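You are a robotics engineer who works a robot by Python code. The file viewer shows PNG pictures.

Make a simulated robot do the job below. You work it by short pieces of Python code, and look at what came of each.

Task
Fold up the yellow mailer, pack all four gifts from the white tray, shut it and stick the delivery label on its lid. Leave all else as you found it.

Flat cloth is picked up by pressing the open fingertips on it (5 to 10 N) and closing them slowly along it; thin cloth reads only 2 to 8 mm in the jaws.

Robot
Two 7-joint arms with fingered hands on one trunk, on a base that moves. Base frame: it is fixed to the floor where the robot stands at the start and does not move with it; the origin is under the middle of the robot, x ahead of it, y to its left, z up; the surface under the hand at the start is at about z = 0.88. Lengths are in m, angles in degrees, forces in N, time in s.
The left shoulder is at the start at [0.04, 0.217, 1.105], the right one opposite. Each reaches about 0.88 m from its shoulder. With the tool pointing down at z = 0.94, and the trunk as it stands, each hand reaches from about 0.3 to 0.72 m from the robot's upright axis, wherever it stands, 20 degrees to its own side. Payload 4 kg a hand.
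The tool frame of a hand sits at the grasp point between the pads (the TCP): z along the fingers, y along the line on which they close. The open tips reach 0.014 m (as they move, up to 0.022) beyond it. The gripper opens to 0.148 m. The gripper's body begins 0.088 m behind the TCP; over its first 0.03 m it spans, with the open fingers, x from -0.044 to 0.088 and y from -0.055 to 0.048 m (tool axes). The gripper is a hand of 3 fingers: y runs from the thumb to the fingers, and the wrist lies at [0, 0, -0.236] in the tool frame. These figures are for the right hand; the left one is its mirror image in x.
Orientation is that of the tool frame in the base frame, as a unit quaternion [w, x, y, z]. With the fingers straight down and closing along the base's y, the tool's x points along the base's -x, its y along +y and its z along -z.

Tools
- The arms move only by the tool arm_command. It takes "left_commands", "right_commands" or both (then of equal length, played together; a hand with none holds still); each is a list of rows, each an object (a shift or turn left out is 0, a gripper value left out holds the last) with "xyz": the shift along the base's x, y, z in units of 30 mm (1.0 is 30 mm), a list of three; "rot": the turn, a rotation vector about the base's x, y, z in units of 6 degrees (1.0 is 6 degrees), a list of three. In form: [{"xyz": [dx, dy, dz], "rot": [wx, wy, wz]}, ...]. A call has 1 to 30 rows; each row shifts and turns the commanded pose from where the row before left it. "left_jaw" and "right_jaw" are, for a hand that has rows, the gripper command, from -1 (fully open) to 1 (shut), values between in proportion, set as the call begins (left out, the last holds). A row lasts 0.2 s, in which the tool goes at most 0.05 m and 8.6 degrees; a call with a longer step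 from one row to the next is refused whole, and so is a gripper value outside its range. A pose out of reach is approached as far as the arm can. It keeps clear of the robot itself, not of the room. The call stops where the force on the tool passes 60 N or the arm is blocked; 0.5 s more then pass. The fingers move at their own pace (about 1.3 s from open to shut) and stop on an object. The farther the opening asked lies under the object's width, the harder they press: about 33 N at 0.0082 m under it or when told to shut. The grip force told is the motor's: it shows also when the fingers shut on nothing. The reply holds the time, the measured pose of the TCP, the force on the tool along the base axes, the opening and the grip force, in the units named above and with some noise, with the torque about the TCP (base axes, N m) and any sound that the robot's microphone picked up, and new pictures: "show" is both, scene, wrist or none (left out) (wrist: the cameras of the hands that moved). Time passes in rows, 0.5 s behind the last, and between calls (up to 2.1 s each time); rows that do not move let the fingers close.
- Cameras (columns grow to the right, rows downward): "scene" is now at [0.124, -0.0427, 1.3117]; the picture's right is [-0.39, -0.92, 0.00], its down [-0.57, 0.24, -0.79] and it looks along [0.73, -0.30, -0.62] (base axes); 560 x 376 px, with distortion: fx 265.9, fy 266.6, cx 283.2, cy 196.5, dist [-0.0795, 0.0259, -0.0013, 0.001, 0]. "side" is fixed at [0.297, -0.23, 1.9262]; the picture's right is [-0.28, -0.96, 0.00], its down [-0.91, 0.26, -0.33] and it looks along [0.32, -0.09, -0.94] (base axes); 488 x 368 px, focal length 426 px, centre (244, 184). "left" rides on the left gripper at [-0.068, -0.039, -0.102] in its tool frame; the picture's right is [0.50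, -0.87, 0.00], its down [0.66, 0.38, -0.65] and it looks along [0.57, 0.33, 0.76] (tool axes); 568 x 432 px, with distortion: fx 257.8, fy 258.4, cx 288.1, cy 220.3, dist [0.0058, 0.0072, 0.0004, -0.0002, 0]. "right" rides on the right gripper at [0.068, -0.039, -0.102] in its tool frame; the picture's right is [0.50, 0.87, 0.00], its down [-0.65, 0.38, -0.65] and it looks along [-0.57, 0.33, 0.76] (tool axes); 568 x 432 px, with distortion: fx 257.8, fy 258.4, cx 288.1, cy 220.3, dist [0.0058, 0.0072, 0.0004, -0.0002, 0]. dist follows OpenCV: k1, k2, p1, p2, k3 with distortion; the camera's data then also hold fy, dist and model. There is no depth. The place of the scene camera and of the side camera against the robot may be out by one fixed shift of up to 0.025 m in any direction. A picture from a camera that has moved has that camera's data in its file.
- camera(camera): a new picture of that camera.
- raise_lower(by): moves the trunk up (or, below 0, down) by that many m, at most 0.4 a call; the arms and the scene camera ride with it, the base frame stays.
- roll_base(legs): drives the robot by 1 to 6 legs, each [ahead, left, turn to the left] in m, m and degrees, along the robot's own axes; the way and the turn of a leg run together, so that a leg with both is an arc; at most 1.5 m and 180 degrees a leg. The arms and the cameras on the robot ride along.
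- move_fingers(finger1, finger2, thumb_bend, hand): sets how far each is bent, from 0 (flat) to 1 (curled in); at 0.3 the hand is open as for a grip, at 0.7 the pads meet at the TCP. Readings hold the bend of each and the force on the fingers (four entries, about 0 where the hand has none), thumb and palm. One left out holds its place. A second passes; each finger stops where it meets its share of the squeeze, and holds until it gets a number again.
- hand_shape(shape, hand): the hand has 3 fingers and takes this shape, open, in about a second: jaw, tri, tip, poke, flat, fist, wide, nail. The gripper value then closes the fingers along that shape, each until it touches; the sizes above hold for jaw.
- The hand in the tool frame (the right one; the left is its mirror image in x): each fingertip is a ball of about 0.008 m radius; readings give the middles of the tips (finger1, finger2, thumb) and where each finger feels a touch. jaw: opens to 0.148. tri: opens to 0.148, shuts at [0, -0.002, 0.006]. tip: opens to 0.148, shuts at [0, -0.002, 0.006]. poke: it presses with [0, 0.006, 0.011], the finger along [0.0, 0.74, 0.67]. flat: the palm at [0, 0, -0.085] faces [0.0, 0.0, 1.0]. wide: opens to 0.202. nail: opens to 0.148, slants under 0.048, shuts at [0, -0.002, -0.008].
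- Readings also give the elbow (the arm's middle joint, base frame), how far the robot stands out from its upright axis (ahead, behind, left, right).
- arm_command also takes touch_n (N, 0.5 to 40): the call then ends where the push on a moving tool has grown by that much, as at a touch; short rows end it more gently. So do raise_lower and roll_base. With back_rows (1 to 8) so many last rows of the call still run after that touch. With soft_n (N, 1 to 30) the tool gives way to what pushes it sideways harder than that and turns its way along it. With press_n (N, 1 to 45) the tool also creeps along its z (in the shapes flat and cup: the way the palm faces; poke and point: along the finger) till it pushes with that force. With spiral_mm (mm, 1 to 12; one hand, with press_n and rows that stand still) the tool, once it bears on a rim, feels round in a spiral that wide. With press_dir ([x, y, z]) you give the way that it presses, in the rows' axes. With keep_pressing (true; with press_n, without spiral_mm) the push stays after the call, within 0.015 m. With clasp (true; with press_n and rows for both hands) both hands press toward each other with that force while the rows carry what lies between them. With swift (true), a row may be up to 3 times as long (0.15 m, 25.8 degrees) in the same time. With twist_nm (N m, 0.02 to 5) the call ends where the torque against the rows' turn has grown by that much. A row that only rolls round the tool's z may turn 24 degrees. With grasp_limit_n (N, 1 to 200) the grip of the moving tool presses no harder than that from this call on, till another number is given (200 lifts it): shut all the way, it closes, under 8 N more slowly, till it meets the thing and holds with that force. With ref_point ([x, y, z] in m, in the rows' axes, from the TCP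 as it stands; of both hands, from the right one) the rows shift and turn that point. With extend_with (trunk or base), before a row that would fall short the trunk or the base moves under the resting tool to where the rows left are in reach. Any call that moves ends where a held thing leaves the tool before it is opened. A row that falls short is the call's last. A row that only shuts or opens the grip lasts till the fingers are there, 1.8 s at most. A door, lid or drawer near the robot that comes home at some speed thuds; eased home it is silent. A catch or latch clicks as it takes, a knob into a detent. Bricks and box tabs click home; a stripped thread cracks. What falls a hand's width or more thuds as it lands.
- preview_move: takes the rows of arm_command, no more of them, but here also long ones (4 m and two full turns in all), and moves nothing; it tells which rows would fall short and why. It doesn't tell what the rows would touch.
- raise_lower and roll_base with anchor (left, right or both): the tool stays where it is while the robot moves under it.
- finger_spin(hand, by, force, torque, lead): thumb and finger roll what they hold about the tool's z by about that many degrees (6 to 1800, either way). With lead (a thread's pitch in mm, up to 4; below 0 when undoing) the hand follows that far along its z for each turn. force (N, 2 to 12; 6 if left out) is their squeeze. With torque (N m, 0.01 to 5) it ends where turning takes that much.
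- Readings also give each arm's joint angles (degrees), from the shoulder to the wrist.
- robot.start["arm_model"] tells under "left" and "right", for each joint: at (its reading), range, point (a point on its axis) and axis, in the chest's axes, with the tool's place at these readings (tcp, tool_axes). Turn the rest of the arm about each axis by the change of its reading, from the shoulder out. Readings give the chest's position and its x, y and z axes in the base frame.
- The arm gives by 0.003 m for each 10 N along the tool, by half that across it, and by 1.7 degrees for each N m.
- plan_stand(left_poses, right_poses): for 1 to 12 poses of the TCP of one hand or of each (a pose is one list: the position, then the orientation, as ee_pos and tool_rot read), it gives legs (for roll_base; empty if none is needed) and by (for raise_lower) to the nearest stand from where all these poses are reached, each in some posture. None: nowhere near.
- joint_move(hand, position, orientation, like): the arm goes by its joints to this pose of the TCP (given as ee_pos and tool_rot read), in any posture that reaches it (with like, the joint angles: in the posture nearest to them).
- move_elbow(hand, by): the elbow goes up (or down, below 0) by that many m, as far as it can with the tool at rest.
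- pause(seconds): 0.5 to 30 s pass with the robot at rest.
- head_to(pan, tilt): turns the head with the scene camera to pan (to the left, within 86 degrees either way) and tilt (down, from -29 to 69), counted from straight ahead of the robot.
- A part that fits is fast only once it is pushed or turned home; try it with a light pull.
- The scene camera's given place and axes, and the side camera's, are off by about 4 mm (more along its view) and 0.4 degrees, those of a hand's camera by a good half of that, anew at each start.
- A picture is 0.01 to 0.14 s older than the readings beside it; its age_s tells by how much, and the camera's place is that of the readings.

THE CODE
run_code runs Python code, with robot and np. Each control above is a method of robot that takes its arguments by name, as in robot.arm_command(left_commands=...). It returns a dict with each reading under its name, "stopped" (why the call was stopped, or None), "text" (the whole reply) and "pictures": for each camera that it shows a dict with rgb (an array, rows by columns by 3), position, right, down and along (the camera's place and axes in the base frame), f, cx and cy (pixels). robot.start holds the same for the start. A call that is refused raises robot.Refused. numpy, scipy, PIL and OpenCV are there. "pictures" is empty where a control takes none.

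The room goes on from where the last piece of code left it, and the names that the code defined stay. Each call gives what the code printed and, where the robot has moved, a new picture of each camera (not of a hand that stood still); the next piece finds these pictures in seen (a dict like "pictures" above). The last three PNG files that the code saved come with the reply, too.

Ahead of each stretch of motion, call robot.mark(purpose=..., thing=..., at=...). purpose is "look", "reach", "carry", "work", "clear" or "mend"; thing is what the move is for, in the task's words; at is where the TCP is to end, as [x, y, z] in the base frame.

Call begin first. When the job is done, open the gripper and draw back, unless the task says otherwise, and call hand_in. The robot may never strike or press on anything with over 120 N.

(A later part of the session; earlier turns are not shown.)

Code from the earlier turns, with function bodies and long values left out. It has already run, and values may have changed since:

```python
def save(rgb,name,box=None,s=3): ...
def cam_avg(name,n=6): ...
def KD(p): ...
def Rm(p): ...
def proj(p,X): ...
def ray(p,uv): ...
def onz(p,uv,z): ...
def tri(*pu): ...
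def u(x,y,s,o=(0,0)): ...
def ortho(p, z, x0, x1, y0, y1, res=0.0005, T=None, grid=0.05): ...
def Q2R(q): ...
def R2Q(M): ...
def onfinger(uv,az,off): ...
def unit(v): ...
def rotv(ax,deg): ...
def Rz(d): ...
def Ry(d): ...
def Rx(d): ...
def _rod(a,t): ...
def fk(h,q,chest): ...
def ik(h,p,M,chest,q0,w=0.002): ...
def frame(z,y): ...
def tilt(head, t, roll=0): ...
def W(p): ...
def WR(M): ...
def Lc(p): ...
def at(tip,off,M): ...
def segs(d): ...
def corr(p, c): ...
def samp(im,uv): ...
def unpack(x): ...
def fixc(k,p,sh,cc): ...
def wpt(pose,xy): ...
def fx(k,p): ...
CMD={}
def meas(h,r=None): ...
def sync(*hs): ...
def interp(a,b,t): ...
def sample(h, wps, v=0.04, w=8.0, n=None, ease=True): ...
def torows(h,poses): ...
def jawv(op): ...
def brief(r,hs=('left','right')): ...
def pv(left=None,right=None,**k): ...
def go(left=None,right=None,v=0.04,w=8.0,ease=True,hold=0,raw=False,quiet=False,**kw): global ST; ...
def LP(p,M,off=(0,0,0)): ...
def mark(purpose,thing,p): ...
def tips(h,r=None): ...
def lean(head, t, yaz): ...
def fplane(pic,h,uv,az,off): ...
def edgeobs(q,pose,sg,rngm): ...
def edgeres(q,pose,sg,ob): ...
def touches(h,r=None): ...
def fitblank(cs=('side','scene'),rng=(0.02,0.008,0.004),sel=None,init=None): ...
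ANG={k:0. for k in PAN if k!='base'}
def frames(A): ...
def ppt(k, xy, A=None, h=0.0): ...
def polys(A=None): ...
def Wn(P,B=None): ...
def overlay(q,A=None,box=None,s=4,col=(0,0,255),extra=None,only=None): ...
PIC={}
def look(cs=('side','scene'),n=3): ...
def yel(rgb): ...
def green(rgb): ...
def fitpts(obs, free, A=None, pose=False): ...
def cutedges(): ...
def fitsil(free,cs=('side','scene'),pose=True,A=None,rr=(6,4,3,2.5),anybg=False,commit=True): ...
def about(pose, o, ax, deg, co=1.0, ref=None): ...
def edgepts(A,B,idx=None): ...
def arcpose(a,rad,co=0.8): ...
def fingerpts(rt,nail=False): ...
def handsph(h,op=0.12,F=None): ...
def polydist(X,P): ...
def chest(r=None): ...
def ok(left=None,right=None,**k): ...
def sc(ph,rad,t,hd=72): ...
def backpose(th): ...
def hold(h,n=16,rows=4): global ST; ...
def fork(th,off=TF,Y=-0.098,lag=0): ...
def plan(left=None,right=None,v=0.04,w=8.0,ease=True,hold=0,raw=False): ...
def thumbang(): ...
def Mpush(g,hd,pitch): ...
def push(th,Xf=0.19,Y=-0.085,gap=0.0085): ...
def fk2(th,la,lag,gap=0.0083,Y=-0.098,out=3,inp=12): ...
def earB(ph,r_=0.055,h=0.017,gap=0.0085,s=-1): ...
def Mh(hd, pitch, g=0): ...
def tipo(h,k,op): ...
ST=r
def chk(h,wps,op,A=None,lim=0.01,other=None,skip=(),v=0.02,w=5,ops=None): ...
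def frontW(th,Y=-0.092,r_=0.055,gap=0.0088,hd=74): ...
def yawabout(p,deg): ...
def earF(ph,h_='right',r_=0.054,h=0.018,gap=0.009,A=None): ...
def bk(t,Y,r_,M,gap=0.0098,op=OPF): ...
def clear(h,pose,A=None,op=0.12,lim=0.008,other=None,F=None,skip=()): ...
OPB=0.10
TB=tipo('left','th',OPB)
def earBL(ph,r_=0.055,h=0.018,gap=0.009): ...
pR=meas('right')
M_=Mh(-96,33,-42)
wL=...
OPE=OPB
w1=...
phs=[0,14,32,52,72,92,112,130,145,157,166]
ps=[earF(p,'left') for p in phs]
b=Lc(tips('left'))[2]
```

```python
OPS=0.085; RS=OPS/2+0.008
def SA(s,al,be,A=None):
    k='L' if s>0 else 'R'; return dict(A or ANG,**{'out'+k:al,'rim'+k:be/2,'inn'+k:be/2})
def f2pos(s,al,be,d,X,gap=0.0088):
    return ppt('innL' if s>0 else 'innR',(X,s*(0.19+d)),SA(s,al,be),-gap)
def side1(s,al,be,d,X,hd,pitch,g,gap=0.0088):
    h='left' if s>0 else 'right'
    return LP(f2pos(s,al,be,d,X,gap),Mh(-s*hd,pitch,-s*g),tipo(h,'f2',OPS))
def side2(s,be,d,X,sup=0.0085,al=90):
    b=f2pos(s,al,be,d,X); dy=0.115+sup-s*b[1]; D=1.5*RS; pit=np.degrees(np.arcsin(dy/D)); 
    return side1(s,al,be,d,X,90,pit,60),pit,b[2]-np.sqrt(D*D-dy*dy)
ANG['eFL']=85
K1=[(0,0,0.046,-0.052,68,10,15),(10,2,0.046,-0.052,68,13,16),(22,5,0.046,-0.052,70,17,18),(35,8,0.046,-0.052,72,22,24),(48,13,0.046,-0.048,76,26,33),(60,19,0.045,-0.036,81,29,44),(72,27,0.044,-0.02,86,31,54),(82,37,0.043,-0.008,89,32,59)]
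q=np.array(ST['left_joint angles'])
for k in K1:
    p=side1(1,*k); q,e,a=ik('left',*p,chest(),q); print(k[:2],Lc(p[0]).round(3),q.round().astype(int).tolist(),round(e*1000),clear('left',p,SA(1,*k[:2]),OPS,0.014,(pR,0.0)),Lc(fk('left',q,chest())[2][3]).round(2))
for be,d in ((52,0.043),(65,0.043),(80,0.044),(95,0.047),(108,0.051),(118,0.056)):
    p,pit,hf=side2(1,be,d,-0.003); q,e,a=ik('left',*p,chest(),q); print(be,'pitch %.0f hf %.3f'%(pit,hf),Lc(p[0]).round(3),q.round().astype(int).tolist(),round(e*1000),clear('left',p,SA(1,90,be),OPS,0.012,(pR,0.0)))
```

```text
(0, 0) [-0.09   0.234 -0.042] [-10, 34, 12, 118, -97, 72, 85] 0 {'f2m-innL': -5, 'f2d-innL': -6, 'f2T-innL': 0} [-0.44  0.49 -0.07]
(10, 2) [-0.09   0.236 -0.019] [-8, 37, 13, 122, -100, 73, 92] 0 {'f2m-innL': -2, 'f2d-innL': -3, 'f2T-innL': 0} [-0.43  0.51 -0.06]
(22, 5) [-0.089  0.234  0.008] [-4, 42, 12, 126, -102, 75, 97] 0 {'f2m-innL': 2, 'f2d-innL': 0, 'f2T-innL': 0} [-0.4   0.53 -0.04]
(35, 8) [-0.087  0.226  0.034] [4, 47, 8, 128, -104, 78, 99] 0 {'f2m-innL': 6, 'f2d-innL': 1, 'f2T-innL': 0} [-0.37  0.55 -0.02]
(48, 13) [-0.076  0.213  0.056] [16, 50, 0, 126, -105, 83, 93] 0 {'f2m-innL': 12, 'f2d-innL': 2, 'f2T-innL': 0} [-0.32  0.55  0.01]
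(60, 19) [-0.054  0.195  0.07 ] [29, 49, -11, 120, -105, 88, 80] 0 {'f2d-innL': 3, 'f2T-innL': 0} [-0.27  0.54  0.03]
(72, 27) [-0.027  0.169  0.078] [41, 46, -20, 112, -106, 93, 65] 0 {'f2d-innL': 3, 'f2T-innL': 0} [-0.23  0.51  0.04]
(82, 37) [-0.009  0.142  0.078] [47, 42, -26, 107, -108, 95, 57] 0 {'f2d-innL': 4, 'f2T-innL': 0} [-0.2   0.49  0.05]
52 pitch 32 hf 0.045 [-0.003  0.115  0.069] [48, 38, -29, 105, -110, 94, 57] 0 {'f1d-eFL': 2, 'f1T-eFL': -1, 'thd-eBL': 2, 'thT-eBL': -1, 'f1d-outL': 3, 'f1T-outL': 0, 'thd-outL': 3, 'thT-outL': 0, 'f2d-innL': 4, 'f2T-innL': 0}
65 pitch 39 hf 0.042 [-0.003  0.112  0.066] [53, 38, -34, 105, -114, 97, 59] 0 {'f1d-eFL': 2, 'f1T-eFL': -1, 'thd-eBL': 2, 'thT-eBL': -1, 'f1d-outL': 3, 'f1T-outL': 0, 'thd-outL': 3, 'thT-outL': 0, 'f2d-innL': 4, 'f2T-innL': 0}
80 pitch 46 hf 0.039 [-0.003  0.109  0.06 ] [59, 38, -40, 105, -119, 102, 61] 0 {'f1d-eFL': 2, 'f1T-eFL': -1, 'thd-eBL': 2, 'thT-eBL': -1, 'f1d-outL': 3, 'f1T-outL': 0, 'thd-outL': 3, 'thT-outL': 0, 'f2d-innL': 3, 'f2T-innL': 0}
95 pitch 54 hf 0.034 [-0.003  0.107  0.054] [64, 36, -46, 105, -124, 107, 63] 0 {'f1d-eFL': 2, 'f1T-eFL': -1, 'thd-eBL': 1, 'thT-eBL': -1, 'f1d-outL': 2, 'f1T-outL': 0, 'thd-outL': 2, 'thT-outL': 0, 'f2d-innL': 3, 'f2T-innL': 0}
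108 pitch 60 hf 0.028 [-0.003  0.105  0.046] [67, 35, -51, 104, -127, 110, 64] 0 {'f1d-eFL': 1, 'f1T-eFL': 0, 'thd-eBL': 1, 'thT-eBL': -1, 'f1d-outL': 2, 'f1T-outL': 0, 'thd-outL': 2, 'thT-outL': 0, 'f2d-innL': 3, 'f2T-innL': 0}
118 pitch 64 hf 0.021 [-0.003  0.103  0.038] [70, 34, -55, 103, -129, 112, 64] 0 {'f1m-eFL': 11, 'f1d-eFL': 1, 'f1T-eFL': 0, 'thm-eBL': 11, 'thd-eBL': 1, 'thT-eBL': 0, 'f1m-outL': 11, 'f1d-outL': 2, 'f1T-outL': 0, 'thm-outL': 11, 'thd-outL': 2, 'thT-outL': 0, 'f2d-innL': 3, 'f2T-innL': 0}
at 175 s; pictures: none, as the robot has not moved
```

```python
OPE=OPS; TEo=tipo('left','th',OPS)
st=side1(1,0,0,0.046,-0.052,68,10,15,gap=0.023); dX=WR(np.eye(3))@[1,0,0]
w1=[earF(148,'left',h=0.021),earF(126,'left',h=0.021),earF(102,'left',h=0.021),earF(78,'left',gap=0.012,h=0.021),LP((-0.08,0.185,0.075),Mh(-80,30,-12)),LP((-0.126,0.235,0.035),Mh(-72,20,-14)),(st[0]-0.037*dX+[0,0,0.012],st[1]),(st[0]-0.024*dX,st[1]),st]
chk('left',w1,OPS,lim=0.012,skip=('eFL',))
ok(left=w1,v=0.03,w=8)
mark('reach','yellow mailer',w1[-1][0])
r=go(left=w1,v=0.03,w=8,left_jaw=jawv(OPS)); print(Lc(tips('left')).round(4))
look(); fitsil(['back','lid','dustR','dustL'])
overlay(PIC['side'],None,(110,140,390,365),4).save('a.png');overlay(PIC['scene'],None,(110,150,450,360),3.5).save('b.png')
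```

```text
left 19 steps; near: {'f2T-innL': (11, 15), 'f2m-innL': (7, 18), 'f2d-innL': (9, 18)}
preview 14 rows: every row is in reach
left fingertips at the last pose, as now bent (base frame): [[0.292, -0.089, 0.838], [0.383, -0.054, 0.863], [0.352, -0.049, 0.769]]
t 178.7 stopped: None
  left L [-0.0891  0.2344 -0.0548] err [0.6 0.6 1.1] 0.2deg F [-0.2, 0.4, -0.1] ff [0.0, 0.0, 0.0, 0.0, 0.0, 0.0] op 0.0845 q [-11, 57, -10, 116, -62, 40, 74]
  right L [ 0.0208 -0.039   0.0165] err [ 0.7  2.2 10.1] 0.0deg F [-1.3, 0.0, 28.0] ff [0.1, 0.0, 0.0, 0.0, 0.1, 0.0] op 0.0 q [83, 30, -77, 92, -113, 92, 46]
  > right_still pressing with: 28
  > left joints allow a turn about the tool's z of: [250.0, -200.0]
[[-0.1302  0.2088 -0.0438]
 [-0.0521  0.2358 -0.0211]
 [-0.0778  0.242  -0.1034]]
{'back': '77.1±0.9', 'lid': '-6.2±1.1', 'dustR': '5.0±1.1', 'dustL': '-0.6±1.2', 'dx': '1.2±0.3', 'dy': '0.9±0.2', 'dyaw': '-0.7±0.1'} [('side', 178), ('scene', 115)] rms 0.56
at 179 s; pictures: scene, left, side, a.png, b.png
```

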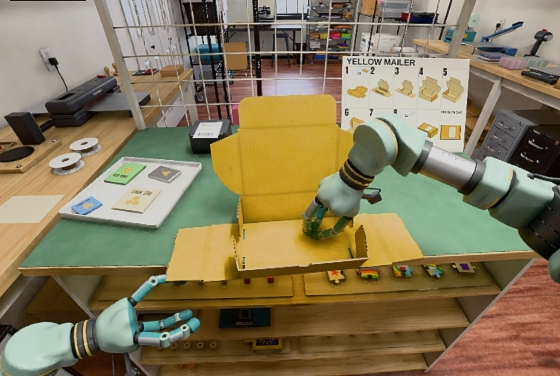

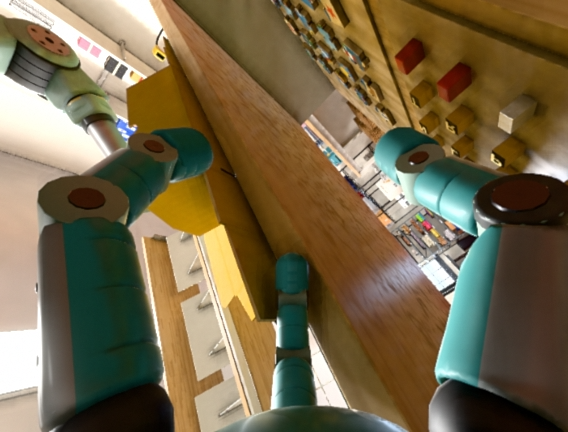

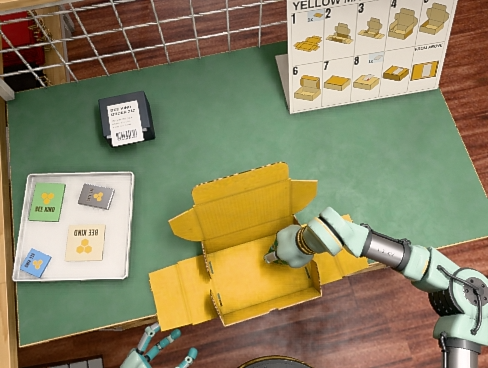

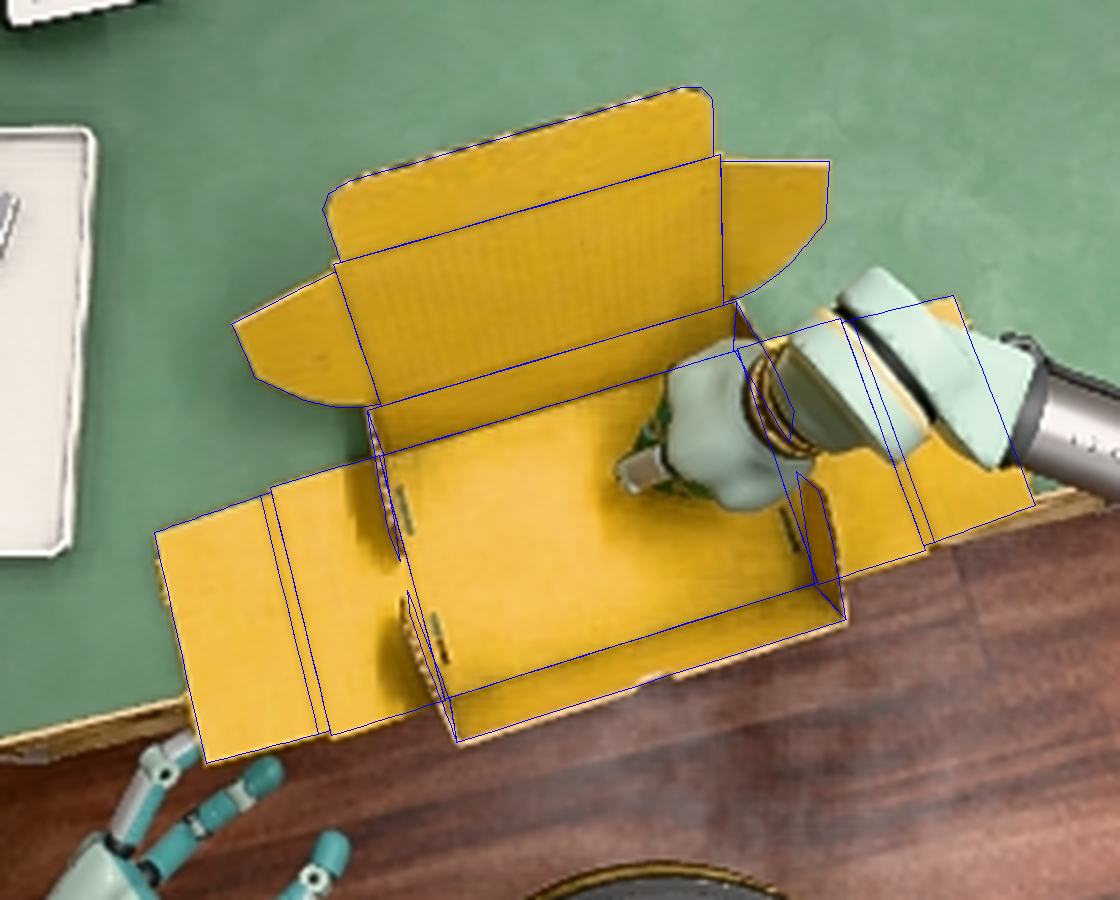

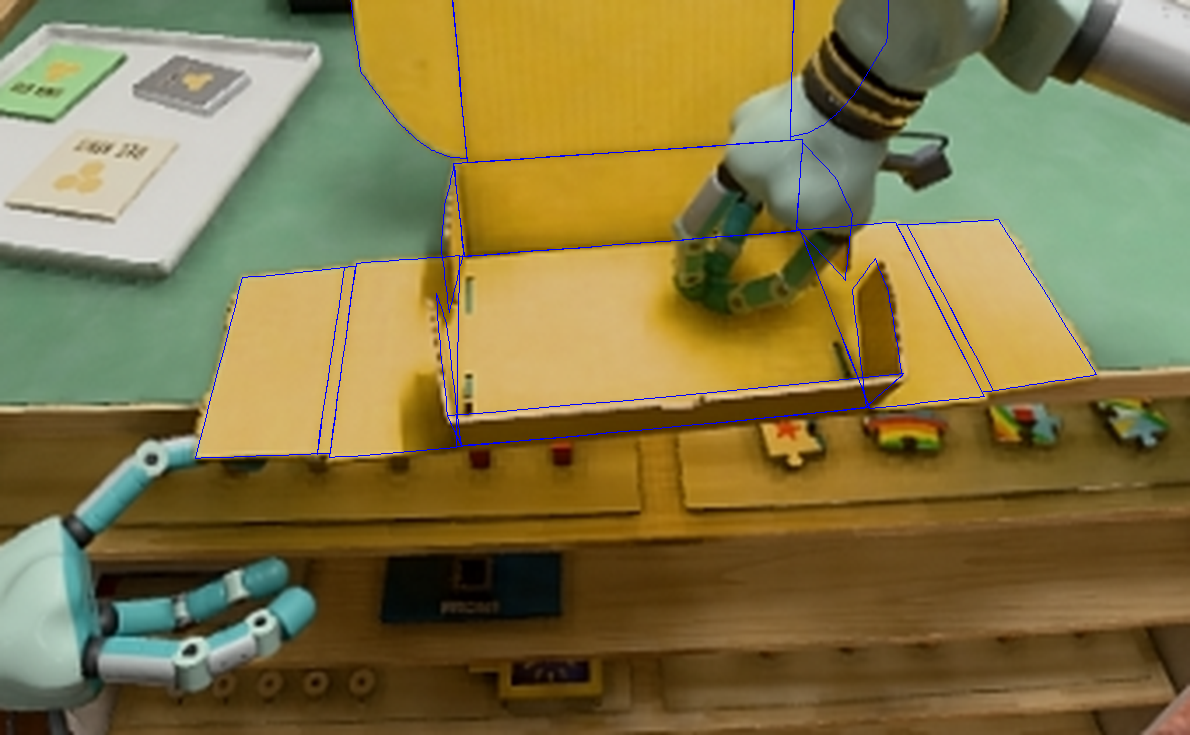

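```python
SC_T=dict(PIC['scene']); SIDE_T=dict(PIC['side']); ANG['eFL']=82
K1=[(0,0,0.046,-0.052,68,10,15,0.014),(5,1,0.046,-0.052,68,11.5,15.5),(14,3,0.046,-0.052,69,14,17),(24,5,0.046,-0.052,70,18,19),(35,8,0.046,-0.052,72,22,24),(44,11,0.046,-0.05,75,25,30),(52,15,0.046,-0.045,78,27,37),(60,19,0.045,-0.036,81,29,44),(68,24,0.044,-0.026,84,30,50),(75,30,0.044,-0.016,87,31,55),(82,37,0.043,-0.008,89,32,59),(87,45,0.043,-0.004,90,32,60)]
ps=[side1(1,*k) for k in K1]+[side2(1,54,0.043,-0.003)[0]]
for p,k in zip(ps,K1): print({a:b for a,b in clear('left',p,SA(1,*k[:2]),OPS,0.012,(pR,0.0)).items() if not a.startswith('f2') or 'table' in a},end=' ')
ok(left=ps,raw=True)
mark('work','yellow mailer',ps[-1][0])
r=go(left=ps,raw=True,hold=1); print(Lc(tips('left')).round(4),touches('left'))
ANG.update(SA(1,90,54))
look(['side','scene','right','left']); 
overlay(PIC['side'],None,(130,140,390,365),4).save('a.png');overlay(PIC['scene'],None,(150,130,410,320),4).save('b.png'); overlay(PIC['left'],None,None,2).save('c.png')
```

```text
{} {} {} {} {} {} {} {} {} {} {} {'f1d-eFL': 10, 'f1T-eFL': 7, 'thT-eBL': 10, 'f1d-outL': 11, 'f1T-outL': 8, 'thd-outL': 11, 'thT-outL': 8} preview 15 rows: every row is in reach
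left fingertips at the last pose, as now bent (base frame): [[0.389, -0.167, 0.925], [0.432, -0.207, 0.988], [0.475, -0.166, 0.925]]
t 182.5 stopped: None
  left L [-0.002   0.1161  0.0703] err [1.  1.3 1.5] 0.6deg F [-0.8, 2.2, 0.8] ff [0.0, 2.4, 0.0, 0.0, 0.0, 0.0] op 0.0858 q [57, 46, -45, 104, -96, 79, 59]
  right L [ 0.02   -0.0396  0.0164] err [ 0.7  2.2 10. ] 0.1deg F [-0.1, -0.8, 28.6] ff [0.0, 0.0, 0.0, 0.1, 0.0, 0.0] op 0.0 q [83, 30, -77, 92, -114, 92, 46]
  > left_touch: [-, [0.0462, 0.0283, 0.0145], -]
  > right_still pressing with: 28
  > left joints allow a turn about the tool's z of: [230.0, -110.0]
[[-0.0444  0.1239  0.0457]
 [-0.0015  0.083   0.1106]
 [ 0.0415  0.1249  0.0464]] [(1, [-0.0031, 0.0747, 0.1082], [0.0013, 0.0026, 0.0083])]
at 182 s; pictures: scene, left, side, a.png, b.png, c.png
```

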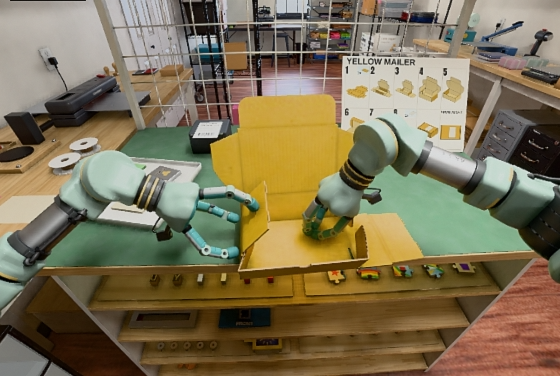

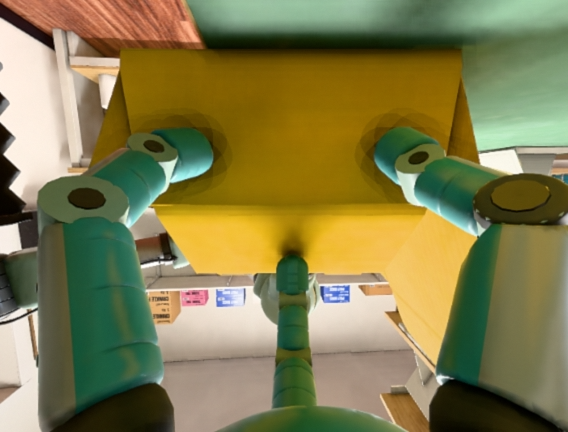

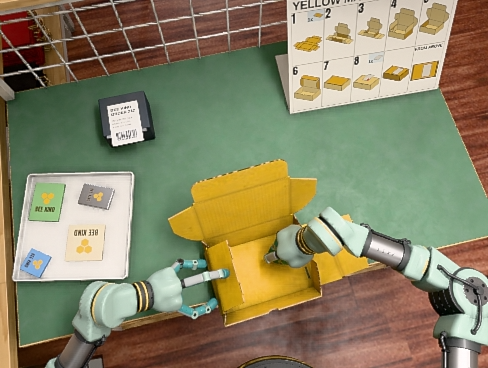

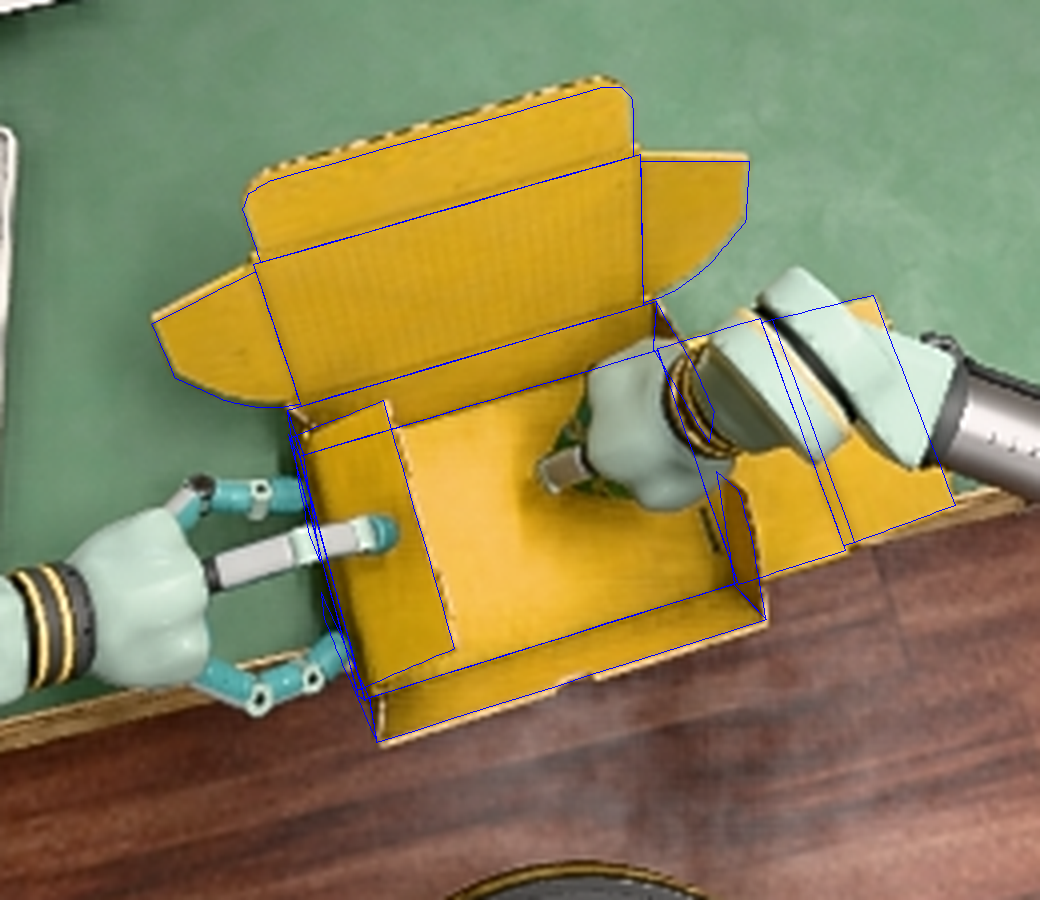

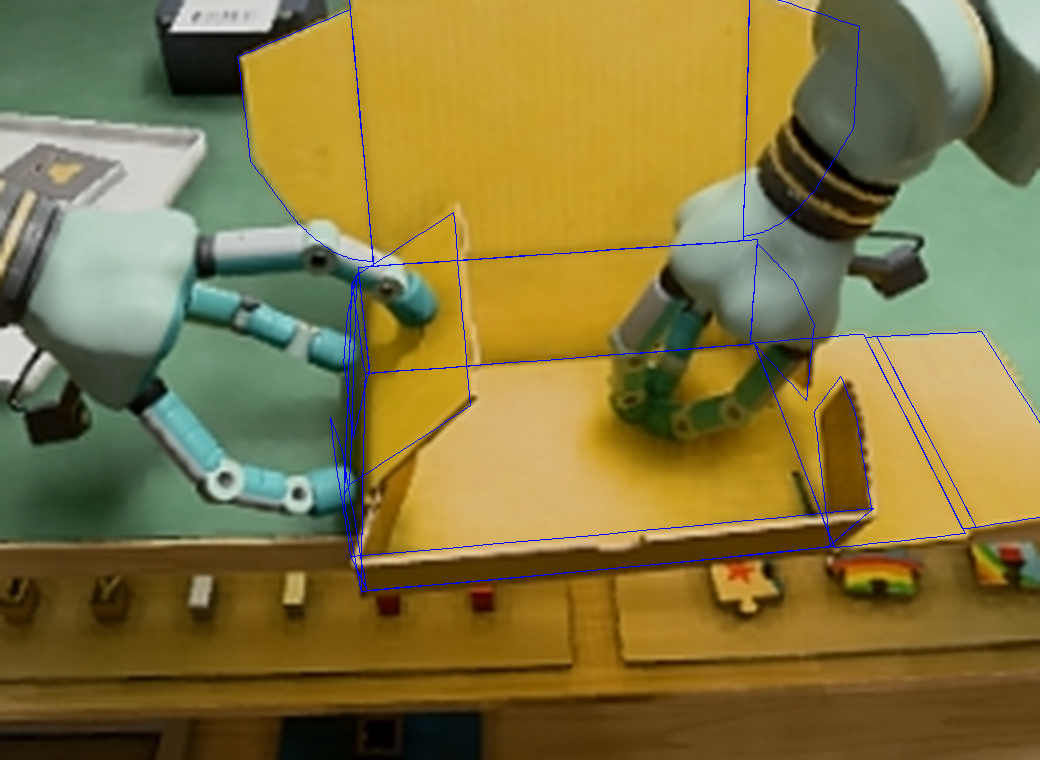

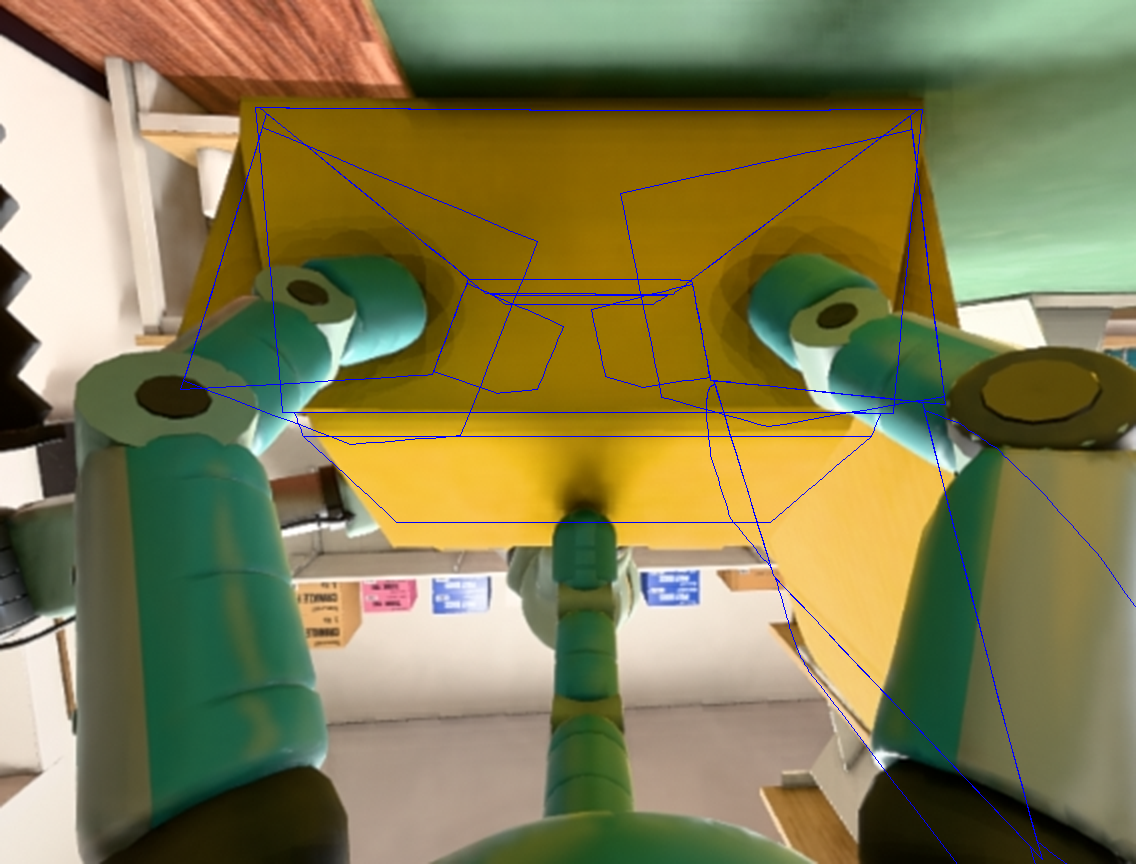

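```python
ps=[side2(1,be,d,-0.003,sup=0.008)[0] for be,d in ((60,0.043),(70,0.043),(82,0.0445),(94,0.047),(104,0.0495),(111,0.052),(115,0.054))]
ok(left=ps,raw=True)
mark('work','yellow mailer',ps[-1][0])
r=go(left=ps,raw=True,hold=1); print(Lc(tips('left')).round(4),touches('left'),r['left_bend'])
ANG.update(SA(1,90,113)); ANG['eFL']=92; ANG['eBL']=90
look(['side','scene','right','left']); 
overlay(PIC['side'],None,(130,140,390,365),4).save('a.png');overlay(PIC['scene'],None,(190,150,390,310),5.5).save('b.png'); save(PIC['scene']['rgb'],'c.png',(200,180,320,300),8)
```

```text
preview 7 rows: every row is in reach
left fingertips at the last pose, as now bent (base frame): [[0.388, -0.168, 0.903], [0.432, -0.235, 0.939], [0.475, -0.166, 0.902]]
t 184.7 stopped: None
  left L [-0.0007  0.1107  0.0581] err [ 2.2  7.1 18.8] 4.5deg F [-2.3, 15.9, 33.0] ff [0.1, 34.4, 0.0, 0.0, 0.1, 0.0] op 0.086 q [76, 40, -62, 104, -114, 95, 68]
  right L [ 0.0198 -0.0396  0.0165] err [ 0.5  2.2 10.1] 0.3deg F [1.3, -3.0, 27.3] ff [0.0, 0.0, 0.0, 0.0, 0.1, 0.1] op 0.0 q [83, 30, -77, 92, -114, 92, 46]
  > left_touch: [-, [0.046, 0.0307, 0.012], -]
  > right_still pressing with: 28
  > left joints allow a turn about the tool's z of: [240.0, -130.0]
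[[-0.0428  0.1283  0.0382]
 [-0.0022  0.0625  0.0843]
 [ 0.0431  0.1287  0.0409]] [(1, [-0.0045, 0.0579, 0.0779], [-0.0009, 0.0023, 0.0079])] [0.47, 0.45, 0.47]
at 185 s; pictures: scene, left, side, a.png, b.png, c.png
```

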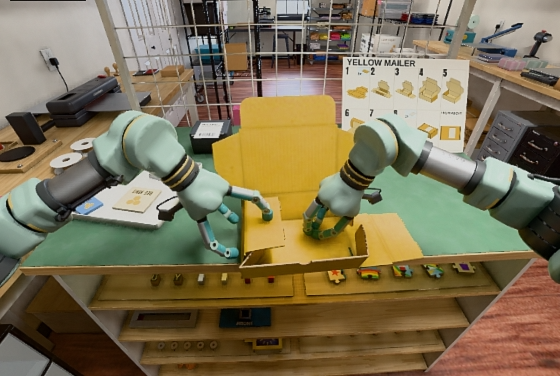

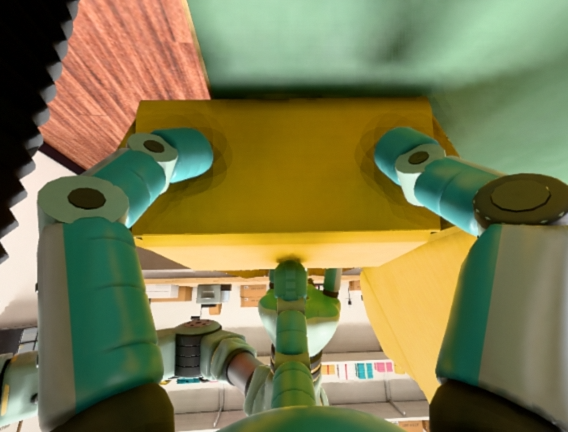

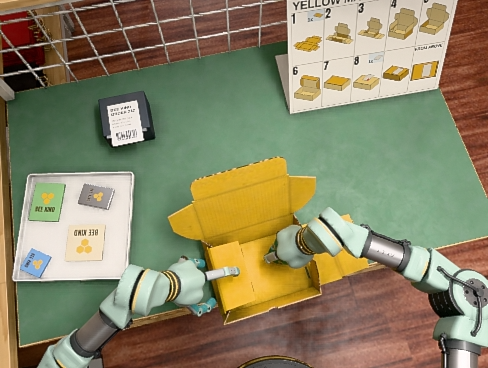

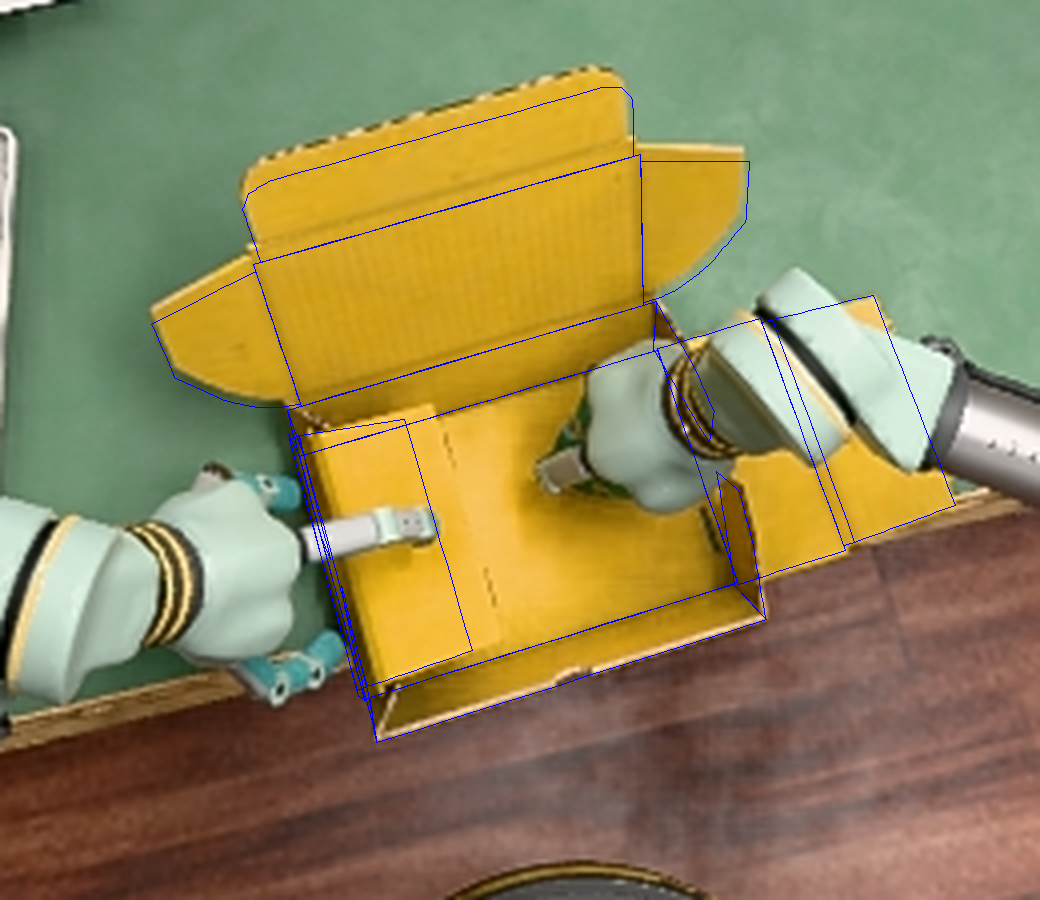

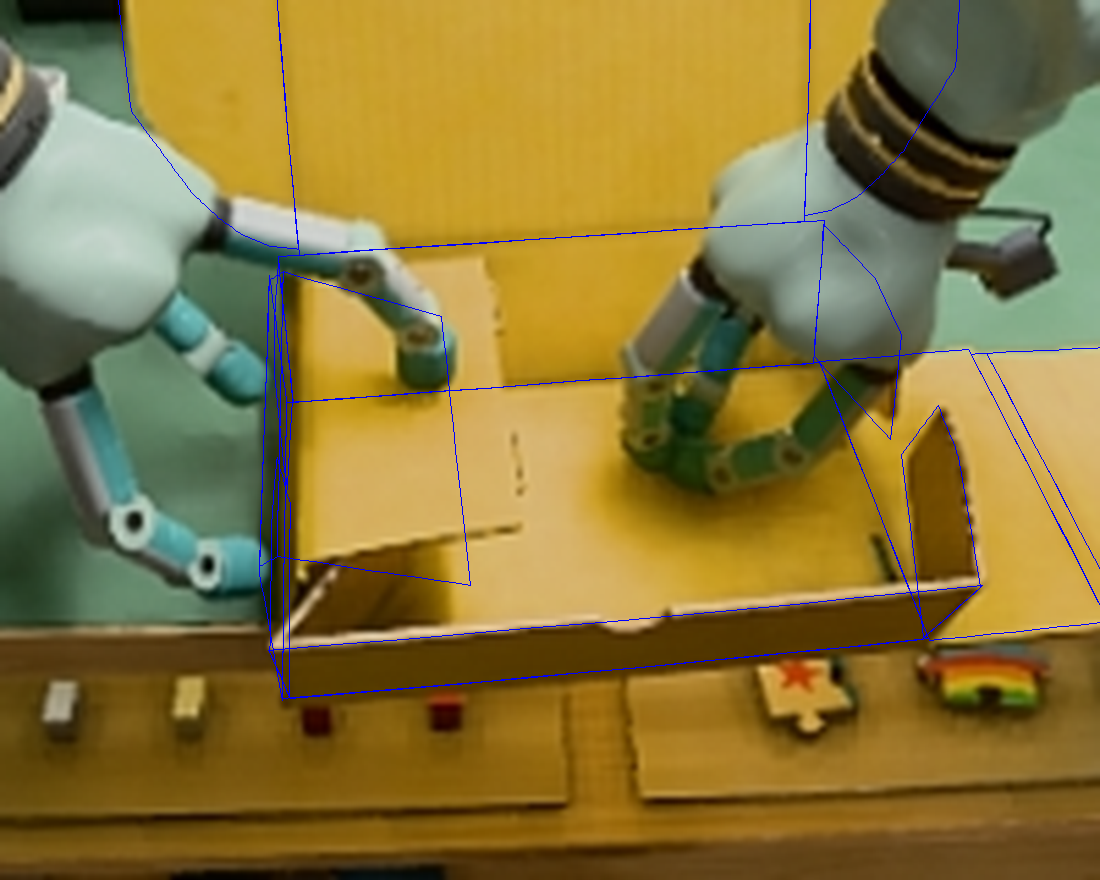

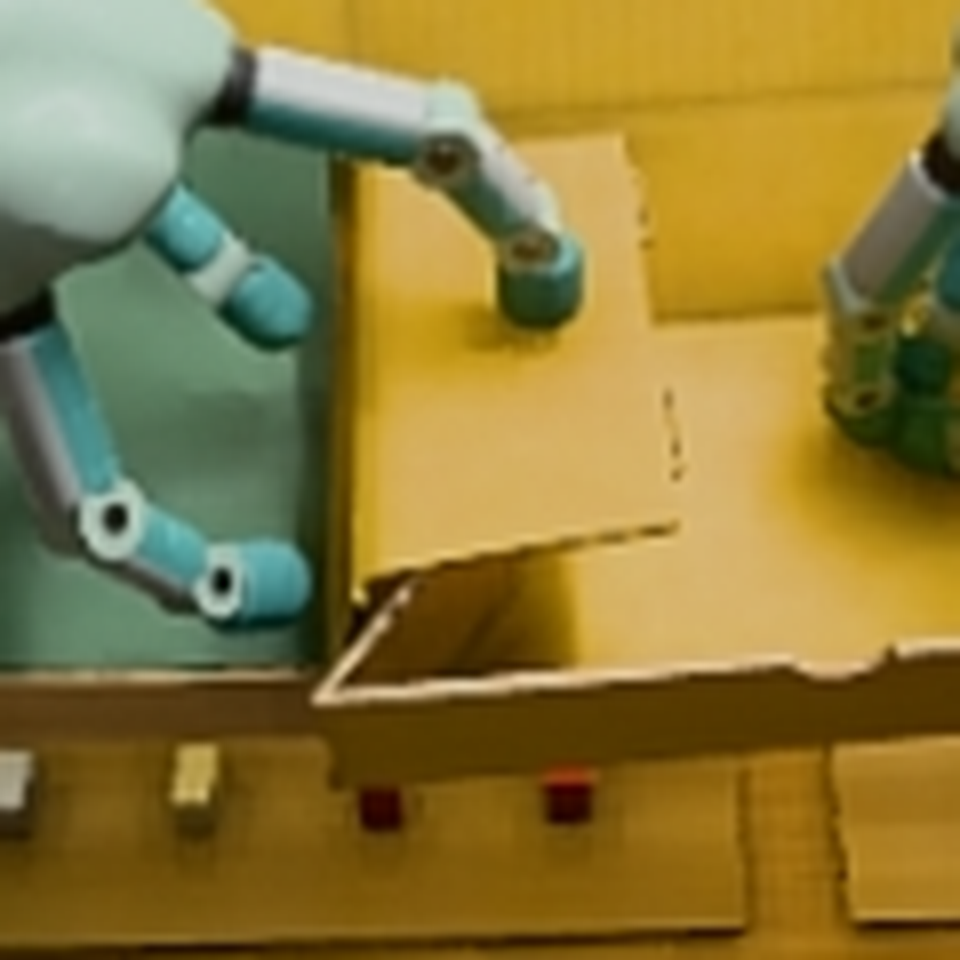

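```python
def roll(s,so,z,pitch,op,X=-0.003,g=60,hd=90):
    h='left' if s>0 else 'right'
    return LP((X,s*(0.115+so),z),Mh(-s*hd,pitch,-s*g),tipo(h,'f2',op))
print(Lc(CMD['left'][0]+CMD['left'][1]@tipo('left','f2',OPS)))
ps=[roll(1,so,z,p,OPS) for so,z,p in ((-0.057,0.071,60),(-0.054,0.081,57),(-0.049,0.086,56),(-0.042,0.090,55),(-0.035,0.093,55),(-0.031,0.094,55))]
ok(left=ps,raw=True)
mark('mend','yellow mailer',ps[-1][0])
r=go(left=ps,raw=True,hold=1); print(Lc(tips('left')).round(4),touches('left'),r['left_bend'])
ANG.update(SA(1,79,86)); ANG['eFL']=88; ANG['eBL']=88
look(['side','scene','right','left']); fitsil(['back','lid','dustR','dustL'])
overlay(PIC['side'],None,(160,190,350,345),6).save('a.png');overlay(PIC['scene'],None,(190,150,390,310),5.5).save('b.png'); save(PIC['scene']['rgb'],'c.png',(200,180,320,300),8)
```

```text
[-0.003   0.0564  0.0581]
preview 6 rows: every row is in reach
left fingertips at the last pose, as now bent (base frame): [[0.388, -0.145, 0.931], [0.431, -0.208, 0.979], [0.475, -0.143, 0.931]]
t 186.7 stopped: None
  left L [-0.0022  0.1315  0.0714] err [0.8 2.7 1.5] 0.5deg F [0.0, 1.6, 2.0] ff [0.0, 1.8, 0.0, 0.1, 0.0, 0.0] op 0.083 q [75, 44, -60, 104, -109, 95, 65]
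  right L [ 0.0201 -0.0397  0.0164] err [ 0.8  2.1 10. ] 0.3deg F [-0.1, -0.7, 28.8] ff [0.0, 0.0, 0.0, 0.0, 0.0, 0.1] op 0.0 q [83, 30, -77, 92, -114, 92, 46]
  > left_touch: [-, [0.0405, 0.026, 0.0151], -]
  > right_still pressing with: 28
  > left joints allow a turn about the tool's z of: [240.0, -140.0]
[[-0.0446  0.1481  0.0516]
 [-0.0012  0.0897  0.0948]
 [ 0.0414  0.1486  0.0526]] [(1, [-0.0042, 0.0835, 0.0869], [-0.0011, 0.0028, 0.01])] [0.47, 0.49, 0.47]
{'back': '71.3±1.1', 'lid': '-3.8±1.3', 'dustR': '7.3±1.3', 'dustL': '-0.2±1.4', 'dx': '-1.2±0.7', 'dy': '-1.1±0.2', 'dyaw': '0.3±0.1'} [('side', 168), ('scene', 80)] rms 0.71
at 187 s; pictures: scene, left, side, a.png, b.png, c.png
```

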